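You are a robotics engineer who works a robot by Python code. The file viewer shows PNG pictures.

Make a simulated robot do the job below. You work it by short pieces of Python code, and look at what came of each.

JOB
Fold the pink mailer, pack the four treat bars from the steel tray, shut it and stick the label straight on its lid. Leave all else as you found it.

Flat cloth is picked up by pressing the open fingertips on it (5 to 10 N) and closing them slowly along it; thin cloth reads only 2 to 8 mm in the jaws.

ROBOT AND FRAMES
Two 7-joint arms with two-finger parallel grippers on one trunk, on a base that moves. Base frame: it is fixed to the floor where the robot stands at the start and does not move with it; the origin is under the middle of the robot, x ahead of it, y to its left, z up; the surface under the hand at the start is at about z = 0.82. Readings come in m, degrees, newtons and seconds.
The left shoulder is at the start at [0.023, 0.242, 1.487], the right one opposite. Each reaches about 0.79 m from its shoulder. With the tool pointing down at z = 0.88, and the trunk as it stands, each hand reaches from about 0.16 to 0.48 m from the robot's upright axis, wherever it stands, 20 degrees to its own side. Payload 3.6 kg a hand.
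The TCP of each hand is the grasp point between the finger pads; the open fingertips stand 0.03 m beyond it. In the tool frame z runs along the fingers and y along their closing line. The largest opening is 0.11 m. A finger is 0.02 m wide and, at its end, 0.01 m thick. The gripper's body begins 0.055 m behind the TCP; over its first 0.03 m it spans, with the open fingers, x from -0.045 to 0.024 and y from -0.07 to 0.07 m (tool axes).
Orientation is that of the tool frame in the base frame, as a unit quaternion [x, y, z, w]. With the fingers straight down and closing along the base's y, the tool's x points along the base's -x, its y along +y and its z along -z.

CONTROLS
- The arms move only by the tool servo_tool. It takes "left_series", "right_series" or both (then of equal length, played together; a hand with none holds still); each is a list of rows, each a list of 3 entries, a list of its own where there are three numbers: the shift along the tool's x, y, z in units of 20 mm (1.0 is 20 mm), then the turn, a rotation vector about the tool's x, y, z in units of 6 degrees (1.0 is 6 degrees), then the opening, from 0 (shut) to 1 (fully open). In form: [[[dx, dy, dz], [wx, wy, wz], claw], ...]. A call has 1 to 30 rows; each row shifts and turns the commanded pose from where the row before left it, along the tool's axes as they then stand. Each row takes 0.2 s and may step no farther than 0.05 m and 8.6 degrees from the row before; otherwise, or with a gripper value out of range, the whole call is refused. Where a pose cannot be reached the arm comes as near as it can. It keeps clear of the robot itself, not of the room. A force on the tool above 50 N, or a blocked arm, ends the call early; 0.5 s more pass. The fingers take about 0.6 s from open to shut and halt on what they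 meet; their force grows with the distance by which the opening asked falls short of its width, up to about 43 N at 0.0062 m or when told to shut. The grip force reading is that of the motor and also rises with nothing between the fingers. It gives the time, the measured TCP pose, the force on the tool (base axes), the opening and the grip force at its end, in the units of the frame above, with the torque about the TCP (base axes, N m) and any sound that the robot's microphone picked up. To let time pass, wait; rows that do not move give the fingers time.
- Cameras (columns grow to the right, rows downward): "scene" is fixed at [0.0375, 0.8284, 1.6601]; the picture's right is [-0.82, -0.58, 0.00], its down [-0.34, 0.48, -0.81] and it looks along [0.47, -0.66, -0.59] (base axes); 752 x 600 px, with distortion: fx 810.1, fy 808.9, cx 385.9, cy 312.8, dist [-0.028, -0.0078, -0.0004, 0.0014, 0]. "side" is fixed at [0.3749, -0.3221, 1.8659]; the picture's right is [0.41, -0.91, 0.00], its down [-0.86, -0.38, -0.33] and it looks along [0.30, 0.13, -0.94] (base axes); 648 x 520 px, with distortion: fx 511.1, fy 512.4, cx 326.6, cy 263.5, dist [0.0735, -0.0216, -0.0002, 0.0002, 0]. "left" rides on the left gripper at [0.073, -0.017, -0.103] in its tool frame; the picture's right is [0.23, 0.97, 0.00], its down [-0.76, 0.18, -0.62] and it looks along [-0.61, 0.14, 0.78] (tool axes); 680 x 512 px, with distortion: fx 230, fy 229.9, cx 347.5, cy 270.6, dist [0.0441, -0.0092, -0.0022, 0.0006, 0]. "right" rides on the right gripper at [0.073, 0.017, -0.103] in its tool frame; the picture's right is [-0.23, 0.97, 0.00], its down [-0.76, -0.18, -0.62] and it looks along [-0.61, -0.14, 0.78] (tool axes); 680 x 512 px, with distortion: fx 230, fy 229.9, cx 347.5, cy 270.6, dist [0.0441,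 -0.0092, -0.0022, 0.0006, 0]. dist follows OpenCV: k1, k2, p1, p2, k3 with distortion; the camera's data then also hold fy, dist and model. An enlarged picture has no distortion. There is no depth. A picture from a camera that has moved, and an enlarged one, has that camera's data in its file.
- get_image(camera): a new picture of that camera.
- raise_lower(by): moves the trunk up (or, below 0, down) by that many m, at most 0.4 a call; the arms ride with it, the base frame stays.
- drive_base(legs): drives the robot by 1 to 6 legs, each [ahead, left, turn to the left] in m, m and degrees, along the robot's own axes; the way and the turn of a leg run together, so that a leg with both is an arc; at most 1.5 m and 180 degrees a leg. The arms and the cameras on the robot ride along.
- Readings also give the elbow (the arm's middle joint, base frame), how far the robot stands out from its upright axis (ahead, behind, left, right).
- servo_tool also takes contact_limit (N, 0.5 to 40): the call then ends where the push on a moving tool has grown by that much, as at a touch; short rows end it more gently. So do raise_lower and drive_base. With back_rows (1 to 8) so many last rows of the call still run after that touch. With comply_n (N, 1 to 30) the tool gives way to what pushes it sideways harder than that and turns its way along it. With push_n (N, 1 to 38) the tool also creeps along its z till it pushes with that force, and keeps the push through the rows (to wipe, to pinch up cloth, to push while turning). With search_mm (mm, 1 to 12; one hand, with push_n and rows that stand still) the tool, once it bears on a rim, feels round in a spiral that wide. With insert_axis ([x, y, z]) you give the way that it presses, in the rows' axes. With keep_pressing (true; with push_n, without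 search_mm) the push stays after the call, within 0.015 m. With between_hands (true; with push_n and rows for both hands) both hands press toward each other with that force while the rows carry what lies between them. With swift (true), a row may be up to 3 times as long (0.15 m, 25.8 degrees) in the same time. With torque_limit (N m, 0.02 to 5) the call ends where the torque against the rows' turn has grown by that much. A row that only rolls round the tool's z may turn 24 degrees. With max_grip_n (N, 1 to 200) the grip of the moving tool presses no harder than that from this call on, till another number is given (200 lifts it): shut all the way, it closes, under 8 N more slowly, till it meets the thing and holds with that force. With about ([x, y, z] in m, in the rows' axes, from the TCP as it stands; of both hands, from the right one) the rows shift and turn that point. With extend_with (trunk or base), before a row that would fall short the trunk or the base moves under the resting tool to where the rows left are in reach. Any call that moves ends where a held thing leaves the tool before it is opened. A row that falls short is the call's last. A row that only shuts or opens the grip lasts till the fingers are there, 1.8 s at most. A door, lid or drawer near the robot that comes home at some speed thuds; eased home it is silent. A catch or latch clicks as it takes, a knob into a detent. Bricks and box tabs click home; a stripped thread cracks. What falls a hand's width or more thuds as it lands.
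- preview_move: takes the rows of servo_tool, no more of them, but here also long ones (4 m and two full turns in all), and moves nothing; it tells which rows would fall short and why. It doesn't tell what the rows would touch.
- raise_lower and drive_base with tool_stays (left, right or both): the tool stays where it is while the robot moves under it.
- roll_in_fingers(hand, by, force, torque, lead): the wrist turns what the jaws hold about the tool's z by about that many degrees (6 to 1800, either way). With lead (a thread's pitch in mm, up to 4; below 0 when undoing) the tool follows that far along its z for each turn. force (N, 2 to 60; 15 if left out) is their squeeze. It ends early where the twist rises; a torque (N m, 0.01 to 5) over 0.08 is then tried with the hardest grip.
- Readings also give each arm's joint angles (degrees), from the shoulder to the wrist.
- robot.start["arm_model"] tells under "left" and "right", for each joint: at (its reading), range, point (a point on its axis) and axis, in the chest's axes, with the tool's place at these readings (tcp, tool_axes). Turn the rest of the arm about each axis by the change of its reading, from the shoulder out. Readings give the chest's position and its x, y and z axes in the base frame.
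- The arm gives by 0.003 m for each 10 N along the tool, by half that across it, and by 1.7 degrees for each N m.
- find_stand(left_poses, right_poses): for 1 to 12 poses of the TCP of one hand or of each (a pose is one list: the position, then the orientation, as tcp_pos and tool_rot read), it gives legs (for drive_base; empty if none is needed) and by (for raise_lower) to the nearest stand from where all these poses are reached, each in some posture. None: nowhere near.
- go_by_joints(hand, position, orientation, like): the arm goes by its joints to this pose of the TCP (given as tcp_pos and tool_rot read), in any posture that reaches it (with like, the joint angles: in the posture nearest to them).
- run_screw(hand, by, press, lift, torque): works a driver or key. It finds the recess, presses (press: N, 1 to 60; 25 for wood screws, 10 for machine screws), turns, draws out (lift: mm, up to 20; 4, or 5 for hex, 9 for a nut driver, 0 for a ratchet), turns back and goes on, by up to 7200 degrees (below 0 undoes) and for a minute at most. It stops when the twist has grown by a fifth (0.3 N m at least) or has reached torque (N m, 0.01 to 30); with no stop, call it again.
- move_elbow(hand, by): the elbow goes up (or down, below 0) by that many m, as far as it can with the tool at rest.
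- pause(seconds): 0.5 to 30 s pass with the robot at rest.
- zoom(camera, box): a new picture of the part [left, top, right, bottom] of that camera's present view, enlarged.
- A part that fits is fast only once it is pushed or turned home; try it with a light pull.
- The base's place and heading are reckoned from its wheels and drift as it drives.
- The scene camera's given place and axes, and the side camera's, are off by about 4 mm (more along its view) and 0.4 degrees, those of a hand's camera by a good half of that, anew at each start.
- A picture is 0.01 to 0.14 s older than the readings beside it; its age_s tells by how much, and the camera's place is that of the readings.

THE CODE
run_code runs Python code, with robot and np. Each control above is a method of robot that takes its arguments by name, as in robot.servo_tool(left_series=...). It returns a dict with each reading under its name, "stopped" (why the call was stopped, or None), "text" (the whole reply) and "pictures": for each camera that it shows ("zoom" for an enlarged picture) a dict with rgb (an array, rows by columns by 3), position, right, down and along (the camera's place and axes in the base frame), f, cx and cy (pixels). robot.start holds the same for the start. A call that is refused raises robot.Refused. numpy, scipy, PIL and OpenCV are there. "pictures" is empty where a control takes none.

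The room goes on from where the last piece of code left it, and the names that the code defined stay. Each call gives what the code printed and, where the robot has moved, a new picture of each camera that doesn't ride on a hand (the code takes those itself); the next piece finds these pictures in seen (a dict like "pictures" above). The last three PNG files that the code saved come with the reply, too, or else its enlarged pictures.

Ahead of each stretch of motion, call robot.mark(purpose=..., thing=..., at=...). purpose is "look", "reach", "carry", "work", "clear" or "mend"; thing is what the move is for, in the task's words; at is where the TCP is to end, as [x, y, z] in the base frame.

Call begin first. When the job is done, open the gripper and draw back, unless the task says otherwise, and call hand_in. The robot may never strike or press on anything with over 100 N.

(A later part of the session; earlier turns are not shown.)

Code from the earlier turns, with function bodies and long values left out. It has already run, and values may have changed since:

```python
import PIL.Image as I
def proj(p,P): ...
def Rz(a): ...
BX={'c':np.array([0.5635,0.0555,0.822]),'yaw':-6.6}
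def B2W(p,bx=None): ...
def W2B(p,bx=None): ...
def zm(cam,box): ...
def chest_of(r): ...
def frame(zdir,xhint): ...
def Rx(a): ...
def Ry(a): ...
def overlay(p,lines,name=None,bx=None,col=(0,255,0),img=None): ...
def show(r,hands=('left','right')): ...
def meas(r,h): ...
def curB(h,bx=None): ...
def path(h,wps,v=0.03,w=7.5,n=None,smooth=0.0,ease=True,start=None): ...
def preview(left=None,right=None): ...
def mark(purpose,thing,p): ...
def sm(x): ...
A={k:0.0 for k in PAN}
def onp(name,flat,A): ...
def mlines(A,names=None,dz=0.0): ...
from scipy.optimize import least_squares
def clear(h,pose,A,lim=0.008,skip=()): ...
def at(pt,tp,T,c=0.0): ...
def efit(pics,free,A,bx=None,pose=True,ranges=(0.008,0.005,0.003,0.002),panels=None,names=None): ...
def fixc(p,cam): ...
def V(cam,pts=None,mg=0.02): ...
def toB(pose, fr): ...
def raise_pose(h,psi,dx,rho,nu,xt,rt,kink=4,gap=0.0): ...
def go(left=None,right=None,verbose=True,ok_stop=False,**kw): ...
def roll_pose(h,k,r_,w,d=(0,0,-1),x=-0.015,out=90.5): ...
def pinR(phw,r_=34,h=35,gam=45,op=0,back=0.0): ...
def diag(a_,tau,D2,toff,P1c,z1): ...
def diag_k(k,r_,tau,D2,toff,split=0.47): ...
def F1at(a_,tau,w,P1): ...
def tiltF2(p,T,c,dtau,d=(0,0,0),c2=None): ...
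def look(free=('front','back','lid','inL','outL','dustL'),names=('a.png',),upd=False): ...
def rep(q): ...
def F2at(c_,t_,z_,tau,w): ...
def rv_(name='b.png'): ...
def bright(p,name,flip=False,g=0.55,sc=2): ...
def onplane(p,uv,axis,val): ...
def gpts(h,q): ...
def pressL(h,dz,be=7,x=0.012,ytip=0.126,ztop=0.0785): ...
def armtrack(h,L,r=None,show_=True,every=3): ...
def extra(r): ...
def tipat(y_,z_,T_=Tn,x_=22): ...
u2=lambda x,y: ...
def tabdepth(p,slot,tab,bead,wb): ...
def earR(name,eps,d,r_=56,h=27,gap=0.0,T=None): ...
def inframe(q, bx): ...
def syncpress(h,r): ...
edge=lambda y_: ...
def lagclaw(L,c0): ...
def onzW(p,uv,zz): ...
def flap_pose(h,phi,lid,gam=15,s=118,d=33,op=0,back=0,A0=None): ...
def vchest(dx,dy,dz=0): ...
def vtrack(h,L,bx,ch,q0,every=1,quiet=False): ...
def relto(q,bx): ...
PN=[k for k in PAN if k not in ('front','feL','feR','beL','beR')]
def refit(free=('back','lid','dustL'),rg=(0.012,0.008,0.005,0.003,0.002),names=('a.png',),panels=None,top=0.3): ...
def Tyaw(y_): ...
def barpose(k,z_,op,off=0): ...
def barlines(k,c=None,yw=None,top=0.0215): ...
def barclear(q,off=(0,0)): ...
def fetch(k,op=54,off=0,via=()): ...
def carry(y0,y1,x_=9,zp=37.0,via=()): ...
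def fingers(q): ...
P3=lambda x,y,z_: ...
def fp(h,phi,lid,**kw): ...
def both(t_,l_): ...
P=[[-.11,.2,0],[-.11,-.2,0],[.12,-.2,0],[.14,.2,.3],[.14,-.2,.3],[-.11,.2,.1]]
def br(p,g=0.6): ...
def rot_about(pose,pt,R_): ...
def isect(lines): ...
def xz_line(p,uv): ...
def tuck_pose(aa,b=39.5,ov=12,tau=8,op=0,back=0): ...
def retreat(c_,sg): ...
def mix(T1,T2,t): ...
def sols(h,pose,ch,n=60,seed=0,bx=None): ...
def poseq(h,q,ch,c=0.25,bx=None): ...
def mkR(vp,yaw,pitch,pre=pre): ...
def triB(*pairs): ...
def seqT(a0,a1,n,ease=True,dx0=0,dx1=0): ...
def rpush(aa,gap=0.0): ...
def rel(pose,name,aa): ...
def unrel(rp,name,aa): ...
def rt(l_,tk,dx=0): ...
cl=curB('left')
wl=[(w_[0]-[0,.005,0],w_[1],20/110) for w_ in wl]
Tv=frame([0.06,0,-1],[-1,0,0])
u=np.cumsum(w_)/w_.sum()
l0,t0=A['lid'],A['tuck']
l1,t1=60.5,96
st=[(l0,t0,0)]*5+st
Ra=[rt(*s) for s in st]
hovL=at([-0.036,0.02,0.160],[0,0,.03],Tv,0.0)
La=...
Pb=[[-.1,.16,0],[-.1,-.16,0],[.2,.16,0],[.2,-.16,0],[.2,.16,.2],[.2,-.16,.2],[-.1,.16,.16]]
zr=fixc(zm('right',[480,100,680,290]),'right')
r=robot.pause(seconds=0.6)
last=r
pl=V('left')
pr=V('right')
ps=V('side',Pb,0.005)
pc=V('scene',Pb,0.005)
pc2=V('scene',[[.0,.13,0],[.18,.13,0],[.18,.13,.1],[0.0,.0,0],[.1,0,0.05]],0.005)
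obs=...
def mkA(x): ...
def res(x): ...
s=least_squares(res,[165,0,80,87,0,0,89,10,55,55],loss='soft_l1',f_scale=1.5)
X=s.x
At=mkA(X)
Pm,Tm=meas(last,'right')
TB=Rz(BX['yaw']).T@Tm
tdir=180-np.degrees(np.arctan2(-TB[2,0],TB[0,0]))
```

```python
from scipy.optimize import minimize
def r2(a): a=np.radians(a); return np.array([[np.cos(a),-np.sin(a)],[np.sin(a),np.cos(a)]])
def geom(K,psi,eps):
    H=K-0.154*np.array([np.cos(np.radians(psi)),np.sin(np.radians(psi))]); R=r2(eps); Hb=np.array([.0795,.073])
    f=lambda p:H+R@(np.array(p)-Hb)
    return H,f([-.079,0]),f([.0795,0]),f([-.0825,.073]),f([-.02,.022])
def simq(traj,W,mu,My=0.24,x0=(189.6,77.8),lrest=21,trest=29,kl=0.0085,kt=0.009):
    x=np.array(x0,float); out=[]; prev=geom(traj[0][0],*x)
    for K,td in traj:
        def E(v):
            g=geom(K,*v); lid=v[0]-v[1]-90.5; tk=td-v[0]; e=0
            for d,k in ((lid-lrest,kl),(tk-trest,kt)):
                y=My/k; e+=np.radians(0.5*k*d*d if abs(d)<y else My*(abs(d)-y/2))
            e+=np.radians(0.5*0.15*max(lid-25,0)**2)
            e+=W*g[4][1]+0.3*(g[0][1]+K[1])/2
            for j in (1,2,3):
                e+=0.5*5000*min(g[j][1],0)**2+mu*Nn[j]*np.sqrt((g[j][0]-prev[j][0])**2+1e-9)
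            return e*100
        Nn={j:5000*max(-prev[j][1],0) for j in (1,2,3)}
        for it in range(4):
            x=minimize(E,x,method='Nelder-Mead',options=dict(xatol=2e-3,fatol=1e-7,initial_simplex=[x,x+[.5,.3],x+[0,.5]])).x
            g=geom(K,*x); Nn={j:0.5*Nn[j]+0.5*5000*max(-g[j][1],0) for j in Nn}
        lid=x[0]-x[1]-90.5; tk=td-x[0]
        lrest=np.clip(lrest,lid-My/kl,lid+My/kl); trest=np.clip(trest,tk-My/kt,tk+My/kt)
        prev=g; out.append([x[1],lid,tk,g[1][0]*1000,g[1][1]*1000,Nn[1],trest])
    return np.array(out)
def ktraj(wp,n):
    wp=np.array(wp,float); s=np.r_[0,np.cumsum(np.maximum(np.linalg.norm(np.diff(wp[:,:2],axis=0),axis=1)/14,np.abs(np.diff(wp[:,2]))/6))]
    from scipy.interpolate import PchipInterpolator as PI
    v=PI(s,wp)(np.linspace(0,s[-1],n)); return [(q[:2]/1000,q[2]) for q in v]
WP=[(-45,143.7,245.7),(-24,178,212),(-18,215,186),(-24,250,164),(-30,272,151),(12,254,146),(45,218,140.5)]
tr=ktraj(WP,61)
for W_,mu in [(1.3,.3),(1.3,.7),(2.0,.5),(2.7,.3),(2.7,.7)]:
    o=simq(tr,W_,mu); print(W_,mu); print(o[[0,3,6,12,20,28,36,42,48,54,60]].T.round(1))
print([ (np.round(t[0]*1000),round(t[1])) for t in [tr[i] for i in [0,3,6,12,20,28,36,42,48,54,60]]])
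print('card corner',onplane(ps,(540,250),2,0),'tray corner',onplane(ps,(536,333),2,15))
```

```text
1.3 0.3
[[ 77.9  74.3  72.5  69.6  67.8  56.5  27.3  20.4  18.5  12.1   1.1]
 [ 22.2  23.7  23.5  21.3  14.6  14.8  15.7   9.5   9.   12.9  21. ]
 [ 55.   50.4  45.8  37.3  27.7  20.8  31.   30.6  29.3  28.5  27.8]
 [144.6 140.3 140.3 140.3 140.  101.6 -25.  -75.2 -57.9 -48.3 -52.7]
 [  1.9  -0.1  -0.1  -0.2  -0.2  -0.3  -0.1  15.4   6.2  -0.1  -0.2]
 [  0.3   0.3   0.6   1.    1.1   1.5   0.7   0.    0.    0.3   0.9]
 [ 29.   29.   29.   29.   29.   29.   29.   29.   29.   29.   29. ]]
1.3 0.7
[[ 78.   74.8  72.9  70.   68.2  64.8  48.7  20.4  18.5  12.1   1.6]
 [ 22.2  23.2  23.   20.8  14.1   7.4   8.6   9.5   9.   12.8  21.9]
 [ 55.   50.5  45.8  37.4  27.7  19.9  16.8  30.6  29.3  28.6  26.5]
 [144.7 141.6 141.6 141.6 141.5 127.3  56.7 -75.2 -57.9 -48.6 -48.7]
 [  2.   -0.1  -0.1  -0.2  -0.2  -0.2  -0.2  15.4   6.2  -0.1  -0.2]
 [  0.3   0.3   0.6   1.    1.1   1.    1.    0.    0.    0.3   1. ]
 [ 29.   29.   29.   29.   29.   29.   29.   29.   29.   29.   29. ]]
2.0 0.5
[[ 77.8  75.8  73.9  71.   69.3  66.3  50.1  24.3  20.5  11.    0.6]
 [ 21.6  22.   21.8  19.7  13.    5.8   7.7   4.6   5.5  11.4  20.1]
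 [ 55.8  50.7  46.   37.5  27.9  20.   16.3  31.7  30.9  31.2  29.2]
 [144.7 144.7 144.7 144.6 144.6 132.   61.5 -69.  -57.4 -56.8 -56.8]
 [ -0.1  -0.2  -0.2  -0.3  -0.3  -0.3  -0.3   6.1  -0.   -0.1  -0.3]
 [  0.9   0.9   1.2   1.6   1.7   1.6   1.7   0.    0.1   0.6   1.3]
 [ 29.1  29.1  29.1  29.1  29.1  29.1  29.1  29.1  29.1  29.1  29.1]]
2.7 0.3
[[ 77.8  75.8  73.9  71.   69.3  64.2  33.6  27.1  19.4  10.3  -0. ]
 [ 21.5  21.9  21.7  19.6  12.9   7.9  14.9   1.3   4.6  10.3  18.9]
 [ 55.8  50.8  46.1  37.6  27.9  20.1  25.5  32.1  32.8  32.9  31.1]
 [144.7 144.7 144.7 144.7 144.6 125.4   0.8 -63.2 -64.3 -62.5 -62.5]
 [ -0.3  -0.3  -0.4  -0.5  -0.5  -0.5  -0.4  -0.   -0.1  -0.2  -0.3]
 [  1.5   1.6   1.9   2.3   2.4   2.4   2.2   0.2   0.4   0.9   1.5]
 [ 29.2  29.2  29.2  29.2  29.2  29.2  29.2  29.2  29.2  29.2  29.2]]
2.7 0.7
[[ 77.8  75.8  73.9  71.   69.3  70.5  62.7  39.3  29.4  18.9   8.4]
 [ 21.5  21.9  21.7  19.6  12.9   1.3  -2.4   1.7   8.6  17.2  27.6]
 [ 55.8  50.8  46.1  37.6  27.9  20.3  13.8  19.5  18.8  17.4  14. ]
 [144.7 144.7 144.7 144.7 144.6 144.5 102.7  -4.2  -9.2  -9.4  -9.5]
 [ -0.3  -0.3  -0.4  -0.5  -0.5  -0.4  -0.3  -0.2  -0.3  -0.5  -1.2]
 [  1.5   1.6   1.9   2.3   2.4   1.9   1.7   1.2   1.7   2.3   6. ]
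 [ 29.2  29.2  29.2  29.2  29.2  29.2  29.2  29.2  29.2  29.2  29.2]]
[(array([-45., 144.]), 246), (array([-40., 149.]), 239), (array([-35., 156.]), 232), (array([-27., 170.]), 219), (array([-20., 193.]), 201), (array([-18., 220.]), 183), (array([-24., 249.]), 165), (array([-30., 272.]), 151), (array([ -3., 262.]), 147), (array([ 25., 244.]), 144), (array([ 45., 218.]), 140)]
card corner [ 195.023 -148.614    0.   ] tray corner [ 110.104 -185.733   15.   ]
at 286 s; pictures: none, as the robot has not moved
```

```python
cr=curB('right'); Kt=np.array([0.0388,-0.0005,0.0068]); K0=cr[0]+cr[1]@Kt
td0=180-np.degrees(np.arctan2(-cr[1][2,0],cr[1][0,0])); print(K0*1000,td0)
def Kpose(Kxz,td,y=None):
    T=Ry(-(td-td0))@cr[1]; return (np.array([Kxz[0],K0[1] if y is None else y,Kxz[1]])-T@Kt,T,0.0)
WP=[(K0[0]*1000,K0[2]*1000,td0),(-20,178,213),(-12,215,186),(-20,250,165),(-30,272,152)]
tr=ktraj(WP,200); n=25; w_=np.ones(n); w_[0]=0.5; w_[-9:]=0.62; w_[-1]=0.35; idx=(np.cumsum(w_)/w_.sum()*199).round().astype(int)
Rr=[Kpose(*tr[i]) for i in idx]
Tw=frame([0.35,-0.05,-1],[-1,0,0]); waitL=(np.array([-0.06,0.215,0.245]),Tw,0.0)
Ll=path('left',[(np.array([-0.04,0.06,0.225]),Tv,0),waitL],v=0.034,w=7,smooth=0.8)
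print(len(Ll),[(q[0]*1000).round(0) for q in Ll],[(q[0]*1000).round(0) for q in Rr[:5]])
Rr=[cr[:2]+(0.0,)]*4+Rr
t=preview(left=Ll,right=Rr)['text']
mark('mend','tipped mailer',Rr[-1][0])
if 'every row' in t:
    r=go(left=Ll,right=Rr); extra(r)
    Pc=[[-.1,.16,0],[-.1,-.16,0],[.2,.16,0],[.2,-.16,0],[.1,.16,.3],[.1,-.16,.3],[-.1,.16,.3]]
    pl=V('left'); pr=V('right'); ps=V('side',Pc,0.005); pc=V('scene',Pc,0.005)
    I.fromarray(np.hstack([br(pl)['rgb'],br(pr)['rgb']])).save('a.png'); I.fromarray(ps['rgb']).save('b.png'); I.fromarray(br(pc)['rgb']).save('c.png')
```

```text
[ -48.986 -113.074  148.95 ] 245.74063791783465
8 [array([-38.,  31., 200.]), array([-40.,  55., 218.]), array([-43.,  82., 227.]), array([-47., 111., 232.]), array([-50., 141., 235.]), array([-54., 171., 239.]), array([-58., 200., 243.]), array([-60., 215., 245.])] [array([ -63., -125.,  117.]), array([ -60., -125.,  121.]), array([ -58., -125.,  126.]), array([ -56., -125.,  132.]), array([ -54., -125.,  138.])]
every row is in reach
t 291.9 stopped: None
  left B [-59.4 214.2 247.6] F [ 0.21 -0.08  0.3 ] M [0.02  0.002 0.   ] w 0.0 ff 32.9 q [73.5, 51.7, -71.5, 132.4, 101.1, -115.0, 116.3]
  right B [ -64.  -124.7  288. ] F [-0.41  0.07 -1.5 ] M [-0.187  0.075 -0.03 ] w 0.0016 ff 43.3 q [79.7, 58.1, -102.0, 97.9, -13.3, 71.5, -22.0]
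  >> left joints allow a turn about the tool's z of: [300.0, -50.0]
  >> right joints allow a turn about the tool's z of: [220.0, -180.0]
  >> stops so far: 1, the hardest at 76 N
['stops so far: 1, the hardest at 76 N']
at 292 s; pictures: scene, side, a.png, b.png, c.png
```

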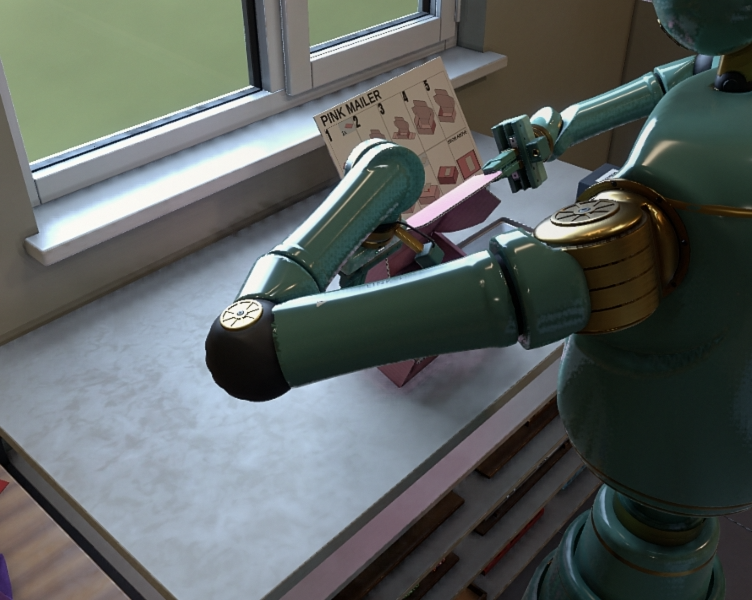

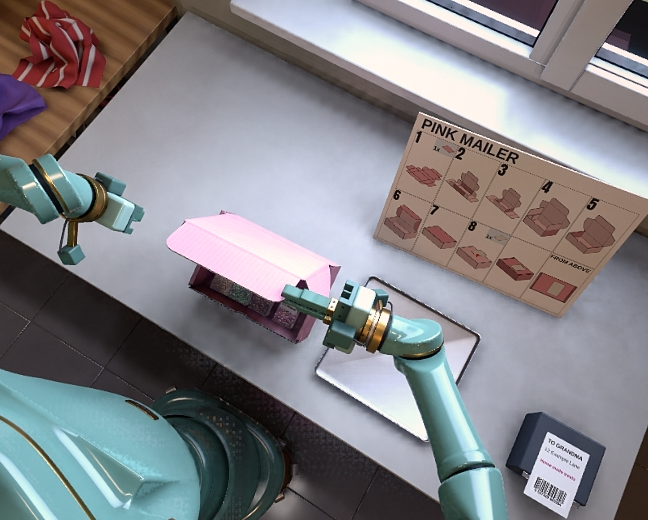

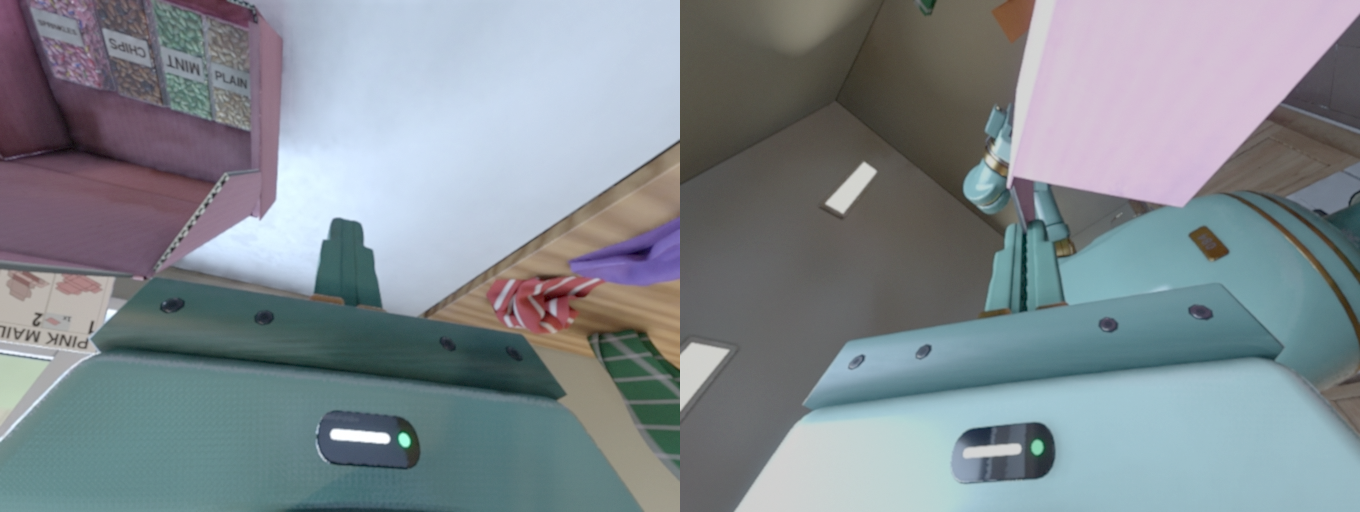

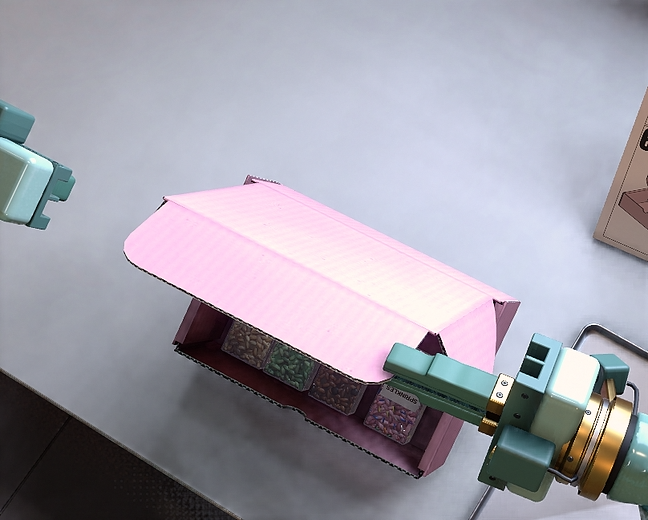

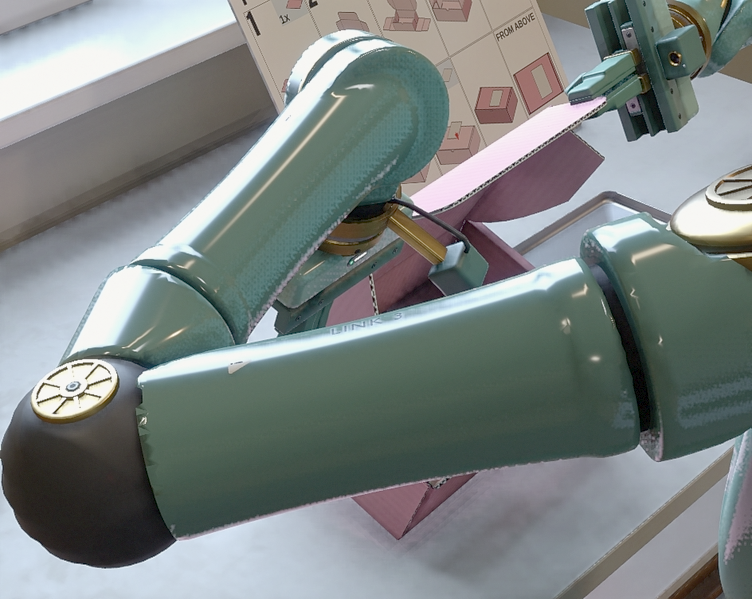

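```python
def ovl(p,aa,bx=None,g=.6): return overlay(br(p,g),mlines(aa),bx=bx)
obs=[(ps,'lid',(306.5,112.5),(163,199)),(ps,'lid',(306.5,-112.5),(438,334)),(ps,'front',(-151.5,120.5),(176,347)),(ps,'front',(-151.5,-120.5),(419,475)),(ps,'outR',(80.5,-196.5),(519,302)),(ps,'outL',(80.5,196.5),(248,177)),
     (pl,'lid',(306.5,112.5),(148,277)),(pl,'dustL',(277,176),(225,173)),(pl,'base',(-79,123),(283,40)),(pl,'outL',(80.5,196.5),(260,217)),(pl,'base',(79.5,123),(276,200)),
     (pc,'base',(-79,123),(399,538)),(pc,'dustR',(277,-176),(604,158)),(pr,'lid',(306.5,-112.5),(330,180)),(pr,'dustR',(277,-176),(502,206))]
s=least_squares(res,[10,0,45,25,0,0,89,5,65,55],loss='soft_l1',f_scale=1.5); X=s.x; print(X.round(1),np.abs(res(X)).round(1))
At=mkA(X)
Pm,Tm=meas(last,'right'); TB=Rz(BX['yaw']).T@Tm; tdir=180-np.degrees(np.arctan2(-TB[2,0],TB[0,0])); At['tuck']=tdir-X[3]-X[6]-X[7]; print('tuck',At['tuck'],tdir,(W2B(Pm)+TB@Kt)*1000)
for nm,k,f in [('F L','base',(-79,123)),('F R','base',(-79,-123)),('G L','base',(79.5,123)),('H','back',(152.5,0)),('K R','lid',(306.5,-112.5)),('K L','lid',(306.5,112.5))]: print(nm,(onp(k,f,At)*1000).round(1))
I.fromarray(ovl(pl,At)).save('a.png'); I.fromarray(ovl(ps,At)).save('b.png'); I.fromarray(ovl(pc,At)).save('c.png')
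```

```text
[ 6.3 -3.1 39.  22.4 -1.   1.  95.9  1.1 63.5 54.2] [ 0.3  1.6  1.6  1.6  0.7  1.7  0.   0.7 12.   1.4  0.1  0.8  1.   0.4  0.2  0.3  1.5  0.3  2.   1.5  1.5  3.7  1.7  1.9  0.6  0.5  0.1  1.   1.7  0.9  3.7]
tuck 33.30928077836812 152.67330550825017 [ -30.439 -112.688  271.228]
F L [-68.9 118.    6.8]
F R [ -64.6 -127.9   11.1]
G L [ 77.6 121.7  67.1]
H [ 45.2  -0.8 133.5]
K R [ -28.4 -112.3  269.7]
K L [-32.3 112.7 265.8]
at 292 s; pictures: a.png, b.png, c.png
```

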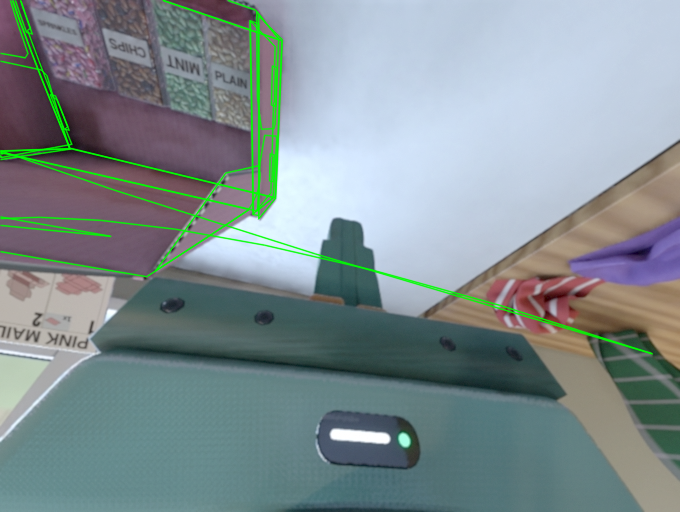

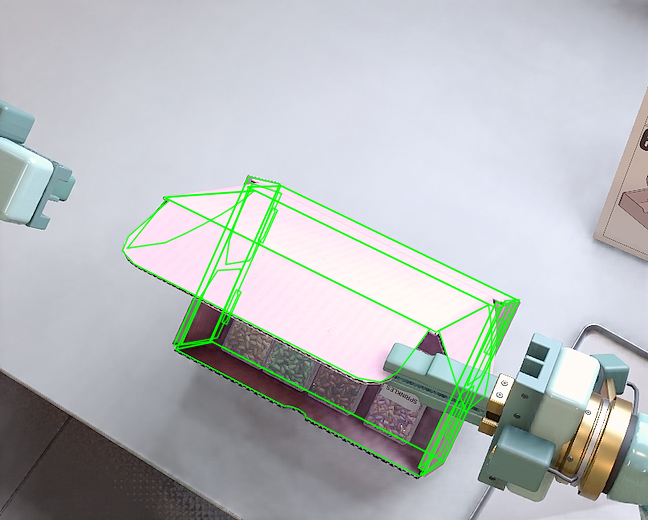

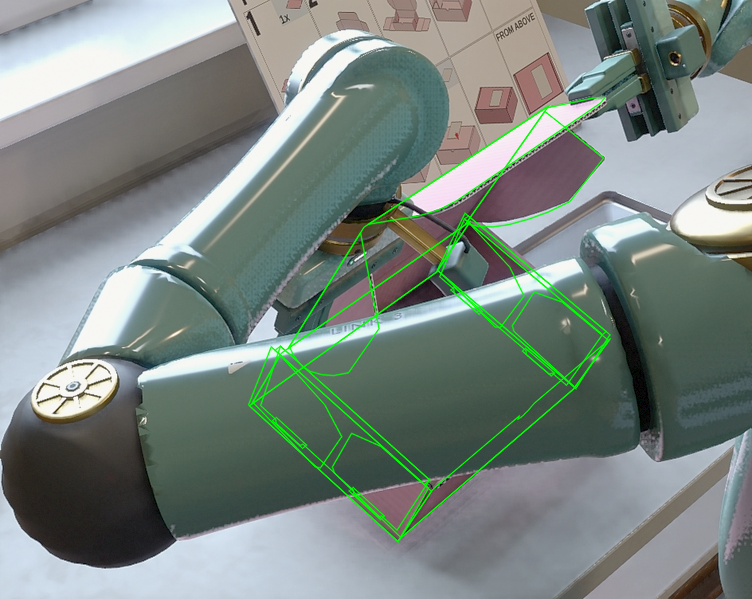

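```python
WP=[(-30.4,271.2,152.7),(-22,252,135),(0,234,116),(26,226,102),(72,221,88),(122,203,75)]
tr=ktraj(WP,41); ii=[0,4,8,12,16,20,24,28,32,36,40]
for W_,mu in [(1.2,.3),(1.2,.7),(1.6,.3),(1.6,.7)]:
    o=simq(tr,W_,mu,x0=(119.4,22.4),lrest=19,trest=28); o[:,3]+=158.5*np.cos(np.radians(o[:,0])); o[:,4]+=158.5*np.sin(np.radians(o[:,0])); print(W_,mu,'rows: tilt, lid, tuck, Gx, Gz'); print(o[ii].T[:5].round(1))
Rr=[Kpose(*t) for t in tr]
o=vtrack('right',Rr,BX,chest_of(last),last['right_joint angles'],every=8)
g=gpts('right',Rr[-1]); print((g.max(0)*1000).round(0),(g.min(0)*1000).round(0))
pcard=V('side'); print([triB((pcard,a_),(V('scene'),b_)) for a_,b_ in [((420,113),(314,118)),((374,237),(380,261))]])
```

```text
1.2 0.3 rows: tilt, lid, tuck, Gx, Gz
[[ 22.7  17.6  12.4   7.    1.8  -4.  -10.8 -14.3 -18.  -24.1 -30.7]
 [  8.8   7.8   6.8   6.1   5.2   4.5   7.1   4.1   3.9   4.8   6. ]
 [ 30.6  27.5  24.3  21.1  17.9  14.7  11.   11.1   9.1   8.7   9.2]
 [ 79.5  62.2  46.4  33.2  23.1  15.4  15.2  15.8  22.4  22.5  21.6]
 [ 73.3  52.6  34.8  19.3   7.9   1.   -1.    0.   -0.   -0.2  -0.2]]
1.2 0.7 rows: tilt, lid, tuck, Gx, Gz
[[ 22.7  17.6  12.4   7.    1.8  -4.  -10.8 -14.4 -18.  -24.1 -31.2]
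 [  8.8   7.8   6.8   6.2   5.2   4.5   7.2   4.1   3.9   4.8   7. ]
 [ 30.6  27.5  24.3  21.   17.9  14.7  11.   11.1   9.1   8.7   8.6]
 [ 79.5  62.2  46.4  33.5  23.1  15.4  15.4  15.4  22.3  22.5  22.4]
 [ 73.3  52.6  34.8  19.4   7.9   1.   -1.    0.1  -0.   -0.2  -0.5]]
1.6 0.3 rows: tilt, lid, tuck, Gx, Gz
[[ 24.8  19.7  13.    7.2   3.    0.3  -6.6 -11.4 -16.  -22.9 -29.5]
 [  6.    5.7   6.9   6.6   4.9   1.9   4.7   3.5   2.    4.1   4.4]
 [ 31.3  27.5  23.6  20.4  17.   13.    9.2   8.8   8.9   8.3   9.5]
 [ 80.4  64.8  48.8  35.3  27.3  25.5  25.5  25.4  25.4  25.   22.2]
 [ 73.4  53.5  35.6  19.8   8.3   0.9  -2.   -1.7  -0.9  -1.2  -0.7]]
1.6 0.7 rows: tilt, lid, tuck, Gx, Gz
[[ 24.8  20.1  16.2  10.1   3.7   0.4  -5.8 -11.9 -16.3 -26.  -35.7]
 [  6.    5.9  10.6  12.1   7.7   3.1   4.8   5.6   3.9  10.   16. ]
 [ 31.3  26.9  16.8  12.1  13.5  11.7   8.3   7.2   7.3   5.4   4.2]
 [ 80.4  66.6  69.5  60.2  37.3  29.   29.   29.   29.   28.9  28.8]
 [ 73.4  54.4  44.   27.5  10.    1.1  -2.1  -2.1  -1.7  -1.8  -1.8]]
  0 [  79.   58. -102.   97.  -14.   72.  -22.] err 0.0 margin 45 body 287 elbow [-258. -462.  397.]
  8 [  80.   55. -106.   92.   -9.   75.   -9.] err 0.0 margin 41 body 300 elbow [-245. -452.  394.]
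  16 [  81.   50. -109.   84.   -5.   79.    5.] err 0.1 margin 38 body 326 elbow [-223. -433.  390.]
  24 [  82.   42. -112.   70.   -2.   86.   20.] err 0.2 margin 35 body 325 elbow [-195. -403.  387.]
  32 [  81.   31. -114.   50.   -2.   96.   32.] err 0.0 margin 33 body 302 elbow [-165. -356.  375.]
  40 [ 69.  18. -75.  20. -42. 109.  50.] err 9.5 margin 18 body 257 elbow [-153. -284.  329.]
[195. -94. 282.] [  61. -364.  125.]
[(array([ 345.8, -141. ,  257.2]), array([1.3, 1.3])), (array([ 196.1, -149.5,    3.2]), array([1.1, 1.1]))]
at 292 s; pictures: none, as the robot has not moved
```

```python
WP=[(-30.4,271.2,152),(-30,254,135),(-18,236,116),(4,228,102),(48,222,88),(98,203.5,75)]
tr=ktraj(WP,200); n=19; w_=np.ones(n); w_[0]=0.5; w_[-1]=0.4; idx=(np.cumsum(w_)/w_.sum()*199).round().astype(int)
Rr=[Kpose(*tr[i]) for i in idx]; Rr+= [Rr[-1]]*2
t=preview(right=Rr)['text']
mark('mend','treat bars in the mailer',Rr[-1][0])
if 'every row' in t:
    r=go(right=Rr); extra(r)
    Pc=[[-.17,.16,0],[-.17,-.16,0],[.15,.16,0],[.15,-.16,0],[.12,.16,.28],[.12,-.16,.28],[-.17,.16,.15]]
    pl=V('left'); pr=V('right'); ps=V('side',Pc,0.005); pc=V('scene',Pc,0.005)
    I.fromarray(np.hstack([br(pl)['rgb'],br(pr)['rgb']])).save('a.png'); I.fromarray(br(ps)['rgb']).save('b.png'); I.fromarray(br(pc)['rgb']).save('c.png')
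```

```text
every row is in reach
t 296.4 stopped: None
  left B [-59.6 214.4 247.5] F [0.14 0.71 0.3 ] M [ 0.01   0.001 -0.04 ] w 0.0 ff 33.0 q [74.0, 51.8, -71.5, 132.6, 101.7, -115.2, 116.6]
  right B [ 106.9 -124.6  244.4] F [ 1.81 -0.06  4.  ] M [-0.35  -0.008  0.05 ] w 0.0016 ff 42.7 q [79.5, 25.0, -116.2, 37.8, -0.8, 101.6, 40.8]
  >> right joints allow a turn about the tool's z of: [140.0, -230.0]
  >> stops so far: 1, the hardest at 76 N
['stops so far: 1, the hardest at 76 N']
at 296 s; pictures: scene, side, a.png, b.png, c.png
```

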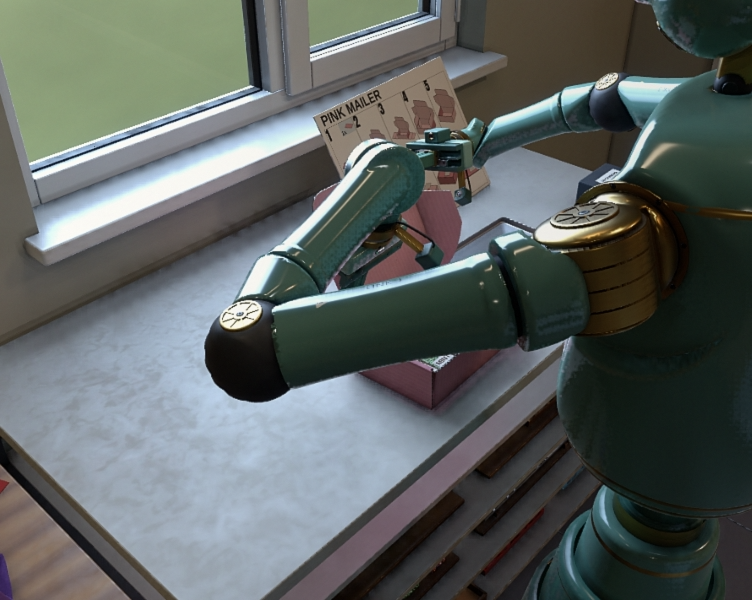

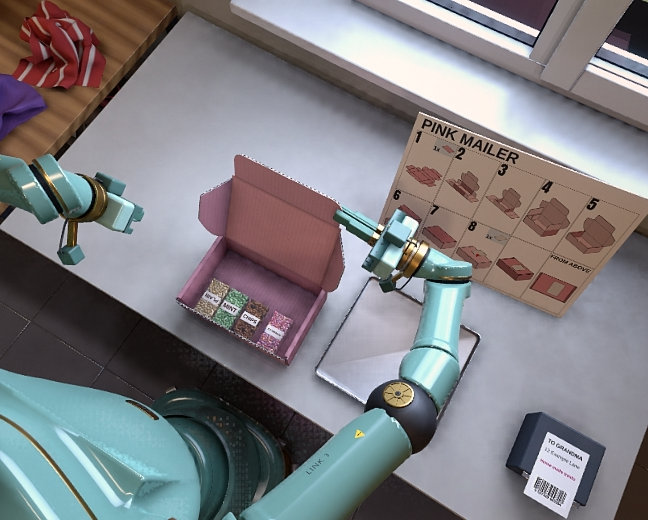

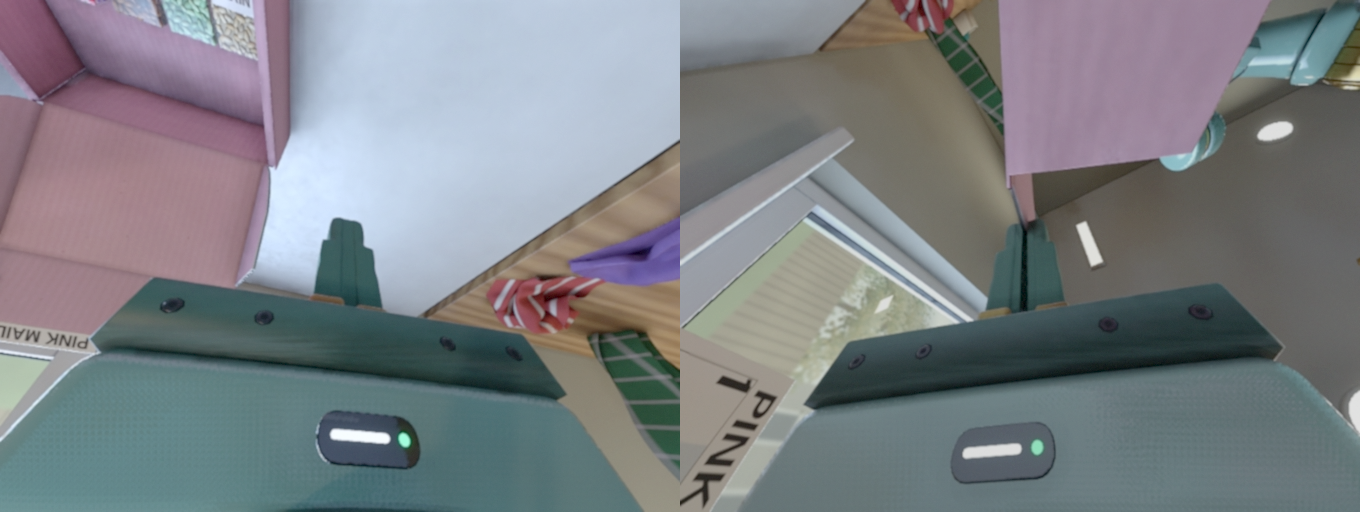

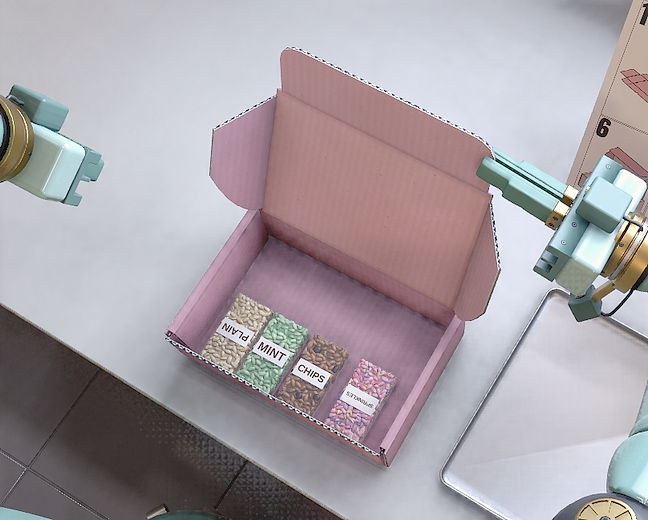

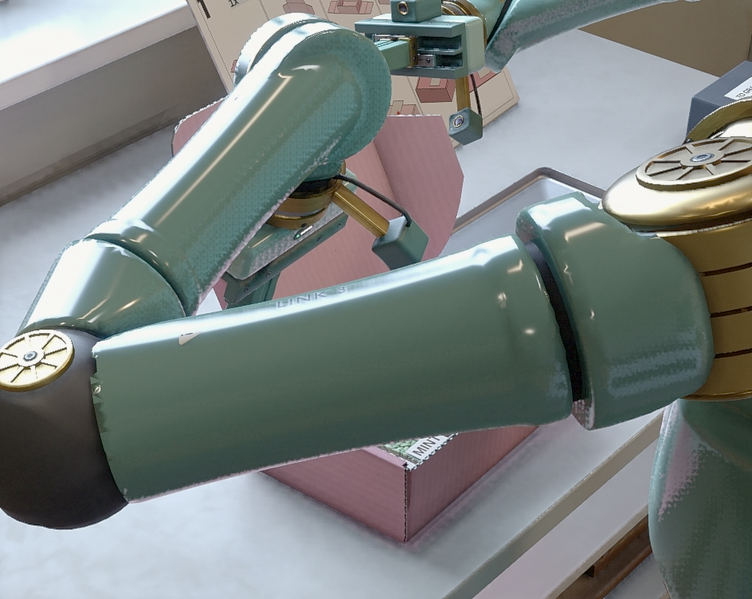

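```python
obs=[(ps,'lid',(306.5,112.5),(279,90)),(ps,'lid',(306.5,-112.5),(492,197)),(ps,'front',(-151.5,120.5),(167,334)),(ps,'front',(-151.5,-120.5),(384,463)),(ps,'outR',(80.5,-196.5),(465,322)),(ps,'back',(152.5,112.5),(262,211)),(ps,'back',(152.5,-112.5),(454,317)),(ps,'dustL',(277,176),(212,130)),
     (pl,'back',(152.5,-112.5),(42,102)),(pl,'outL',(80.5,196.5),(277,167)),(pl,'base',(79.5,123),(291,133)),(pl,'lid',(306.5,112.5),(238,283)),
     (pc,'base',(-79,123),(404,542)),(pc,'front',(-151.5,120.5),(408,468)),(pc,'dustR',(277,-176),(464,176)),(pr,'lid',(306.5,-112.5),(327,186)),(pr,'dustR',(277,-176),(508,154))]
s=least_squares(res,[-50,0,0,-3,0,0,87,-20,60,55],loss='soft_l1',f_scale=1.5); X=s.x; print(X.round(1),np.abs(res(X)).round(1))
At=mkA(X)
Pm,Tm=meas(last,'right'); TB=Rz(BX['yaw']).T@Tm; tdir=180-np.degrees(np.arctan2(-TB[2,0],TB[0,0])); At['tuck']=tdir-X[3]-X[6]-X[7]; print('tuck',At['tuck'],tdir,(W2B(Pm)+TB@Kt)*1000)
for nm,k,f in [('F L','base',(-79,123)),('F R','base',(-79,-123)),('G L','base',(79.5,123)),('G R','base',(79.5,-123)),('H','back',(152.5,0)),('K R','lid',(306.5,-112.5)),('K L','lid',(306.5,112.5))]: print(nm,(onp(k,f,At)*1000).round(1))
I.fromarray(ovl(pl,At)).save('a.png'); I.fromarray(ovl(ps,At)).save('b.png'); I.fromarray(ovl(pc,At)).save('c.png')
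```

```text
[-56.5  -0.4   0.9  -3.7  -0.2  -0.1  91.7 -26.5  60.7  47.5] [ 0.9  0.7  0.3  0.4  0.1  1.5  4.3  8.6  0.4  9.5  1.2  0.4  0.2  6.6  0.7  0.5  0.   4.6  3.9  0.3  3.9  2.   4.   5.   0.   0.6  0.2  0.3 19.9 51.6  0.   3.3  0.1  3.5  1.6]
tuck 14.346038986427462 75.77218007020348 [  98.258 -112.47   207.945]
F L [-135.   122.8    5.5]
F R [-135.6 -123.2    6.5]
G L [ 23.1 122.4  -4.9]
G R [  22.6 -123.6   -3.8]
H [25.4 -0.3 68.6]
K R [  98.8 -112.4  204.3]
K L [ 99.3 112.6 203.4]
at 296 s; pictures: a.png, b.png, c.png
```

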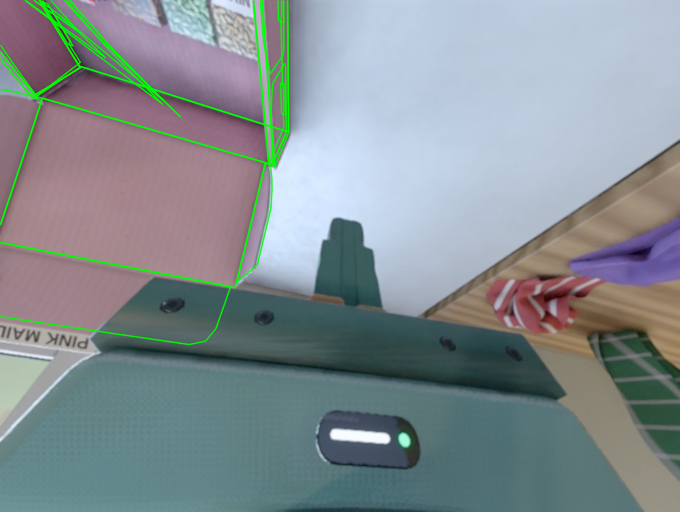

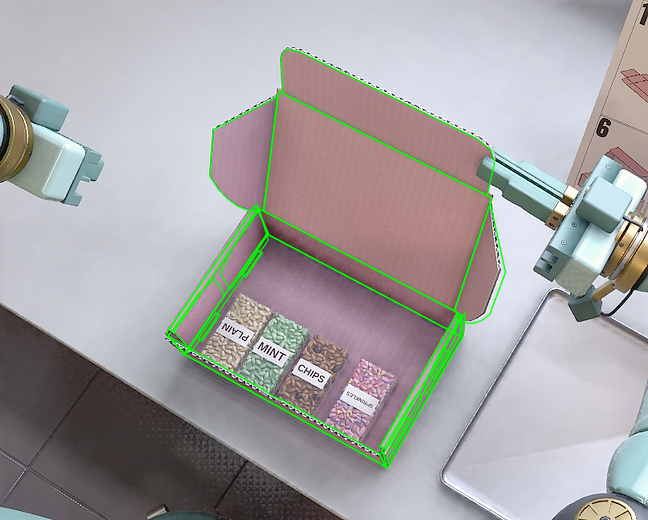

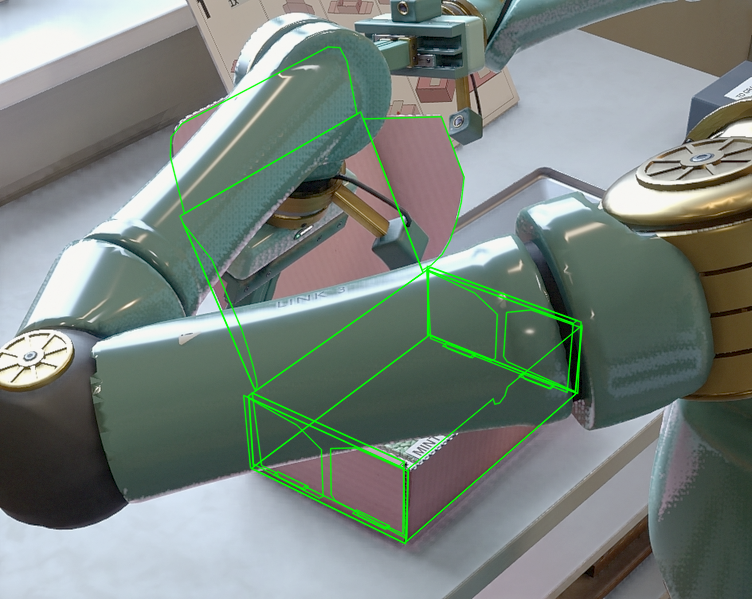

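```python
BXo=dict(BX); bx0={'c':B2W([-0.0565,0,0]),'yaw':BX['yaw']}
A.update(back=87.5,lid=-26,tuck=14,dustL=60,dustR=53,front=87.2)
b,a=efit([ps,pc,pl,pr],['lid','dustL','dustR','tuck'],A,bx=bx0,ranges=(0.008,0.005,0.003,0.002),names=[],panels=PN)
BX.update(b); A.update(a)
I.fromarray(ovl(pl,A)).save('a.png'); I.fromarray(ovl(ps,A)).save('b.png')
Tg=frame([np.sin(np.radians(20)),0,-np.cos(np.radians(20))],[-1,0,0])
gW=at([-0.028,0.1198,0.046],[0,0,.03],Tg,36/110)
Lp=path('left',[(gW[0]-Tg[:,2]*0.085+[0,0.012,0],Tg,36/110),(gW[0]-Tg[:,2]*0.045,Tg,36/110),gW],v=0.028,w=7,smooth=0.7)
for q in Lp: print((q[0]*1000).round(0),round(q[2]*110),clear('left',q,A,0.03))
print({l_:{k:v for k,v in clear('left',gW,dict(A,lid=l_,tuck=20),0.04).items() if 'dust' in k or 'tuck' in k or 'lid' in k} for l_ in (-8,5,15)})
t=preview(left=Lp)['text']; print((W2B(last['chest position'])*1000).round(0))
```

```text
shift [-56.4   0.3] dyaw -0.16 {'lid': -26.0, 'dustL': 62.5, 'dustR': 52.9, 'tuck': 14.8} n 345 med 0.44
[-10. 207. 237.] 3 {}
[-21. 192. 220.] 10 {}
[-33. 177. 204.] 16 {}
[-44. 162. 187.] 23 {}
[-56. 147. 171.] 29 {}
[-63. 134. 153.] 36 {}
[-59. 125. 132.] 36 {'f-/topL': np.float64(27.1), 'f-/inL': np.float64(27.9)}
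[-51. 120. 109.] 36 {'f+/feL': np.float64(18.3), 'f+/outL': np.float64(14.5), 'f+/topL': np.float64(15.5), 'f+/inL': np.float64(20.2), 'f-/feL': np.float64(18.3), 'f-/outL': np.float64(19.4), 'f-/topL': np.float64(14.7), 'f-/inL': np.float64(13.5)}
[-43. 120.  86.] 36 {'f+/feL': np.float64(15.7), 'f+/outL': np.float64(13.2), 'f+/topL': np.float64(14.6), 'f+/inL': np.float64(19.2), 'f-/front': np.float64(29.8), 'f-/feL': np.float64(17.1), 'f-/outL': np.float64(19.6), 'f-/topL': np.float64(15.0), 'f-/inL': np.float64(13.6)}
[-38. 120.  74.] 36 {'f+/feL': np.float64(15.7), 'f+/beL': np.float64(29.7), 'f+/outL': np.float64(13.2), 'f+/topL': np.float64(14.6), 'f+/inL': np.float64(19.2), 'f-/front': np.float64(29.8), 'f-/feL': np.float64(17.1), 'f-/outL': np.float64(19.6), 'f-/topL': np.float64(15.0), 'f-/inL': np.float64(13.6)}
{-8: {}, 5: {'body/dustL': np.float64(38.4)}, 15: {'body/dustL': np.float64(23.9), 'wrist/dustL': np.float64(36.1)}}
every row is in reach
[-384.   33.  449.]
at 296 s; pictures: scene, side, a.png, b.png
```

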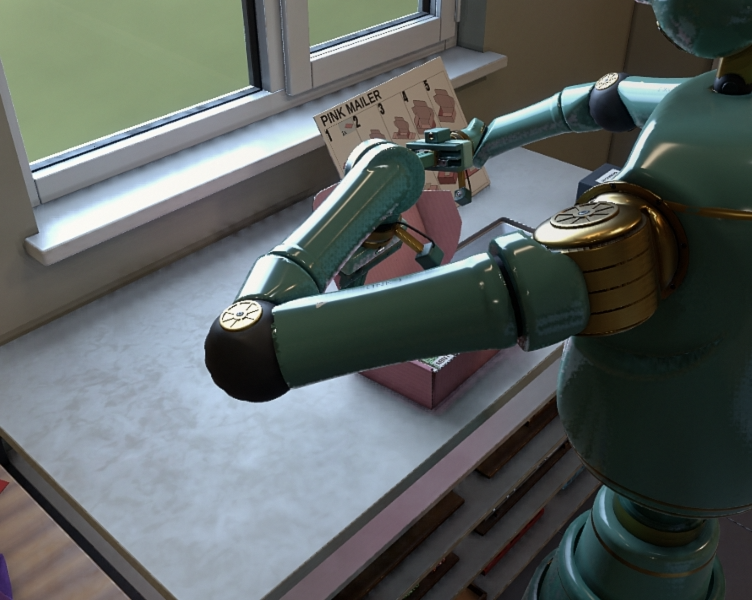

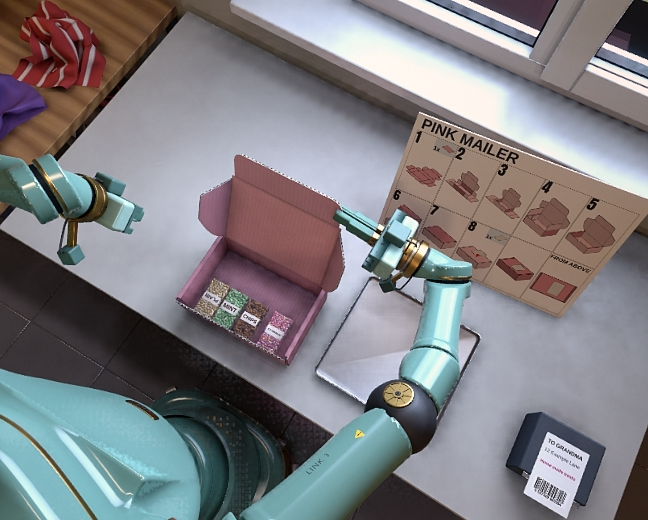

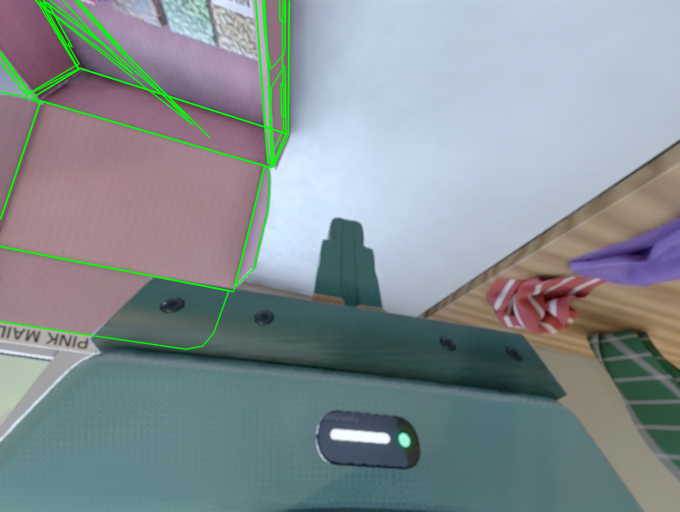

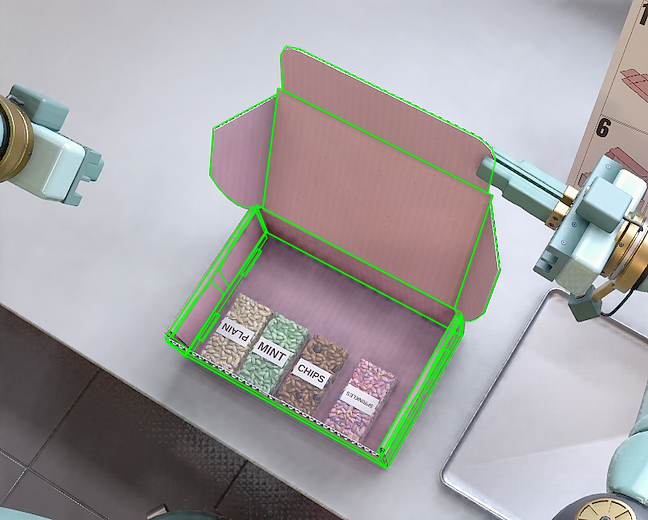

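```python
mark('mend','left side wall of the mailer',gW[0])
r=go(left=Lp)
pl=V('left'); zl=fixc(zm('left',[220,110,470,340]),'left')
I.fromarray(np.hstack([br(zl)['rgb'],ovl(zl,A)])).save('a.png'); bright(pl,'b.png',sc=1.3)
```

```text
t 298.8 stopped: None
  left B [-37.8 119.7  75.2] F [-0.08 -0.21 -0.2 ] M [ 0.001 -0.01   0.05 ] w 0.0361 ff 0.1 q [55.7, 31.4, -87.7, 118.8, 67.1, -109.1, 124.2]
  right B [ 163.5 -124.7  244.4] F [ 0.13 -0.39  4.1 ] M [-0.268 -0.032  0.01 ] w 0.0016 ff 42.6 q [79.4, 24.9, -116.2, 37.7, -0.8, 101.7, 40.7]
  >> left joints allow a turn about the tool's z of: [320.0, -100.0]
  >> stops so far: 1, the hardest at 76 N
at 299 s; pictures: scene, side, a.png, b.png
```

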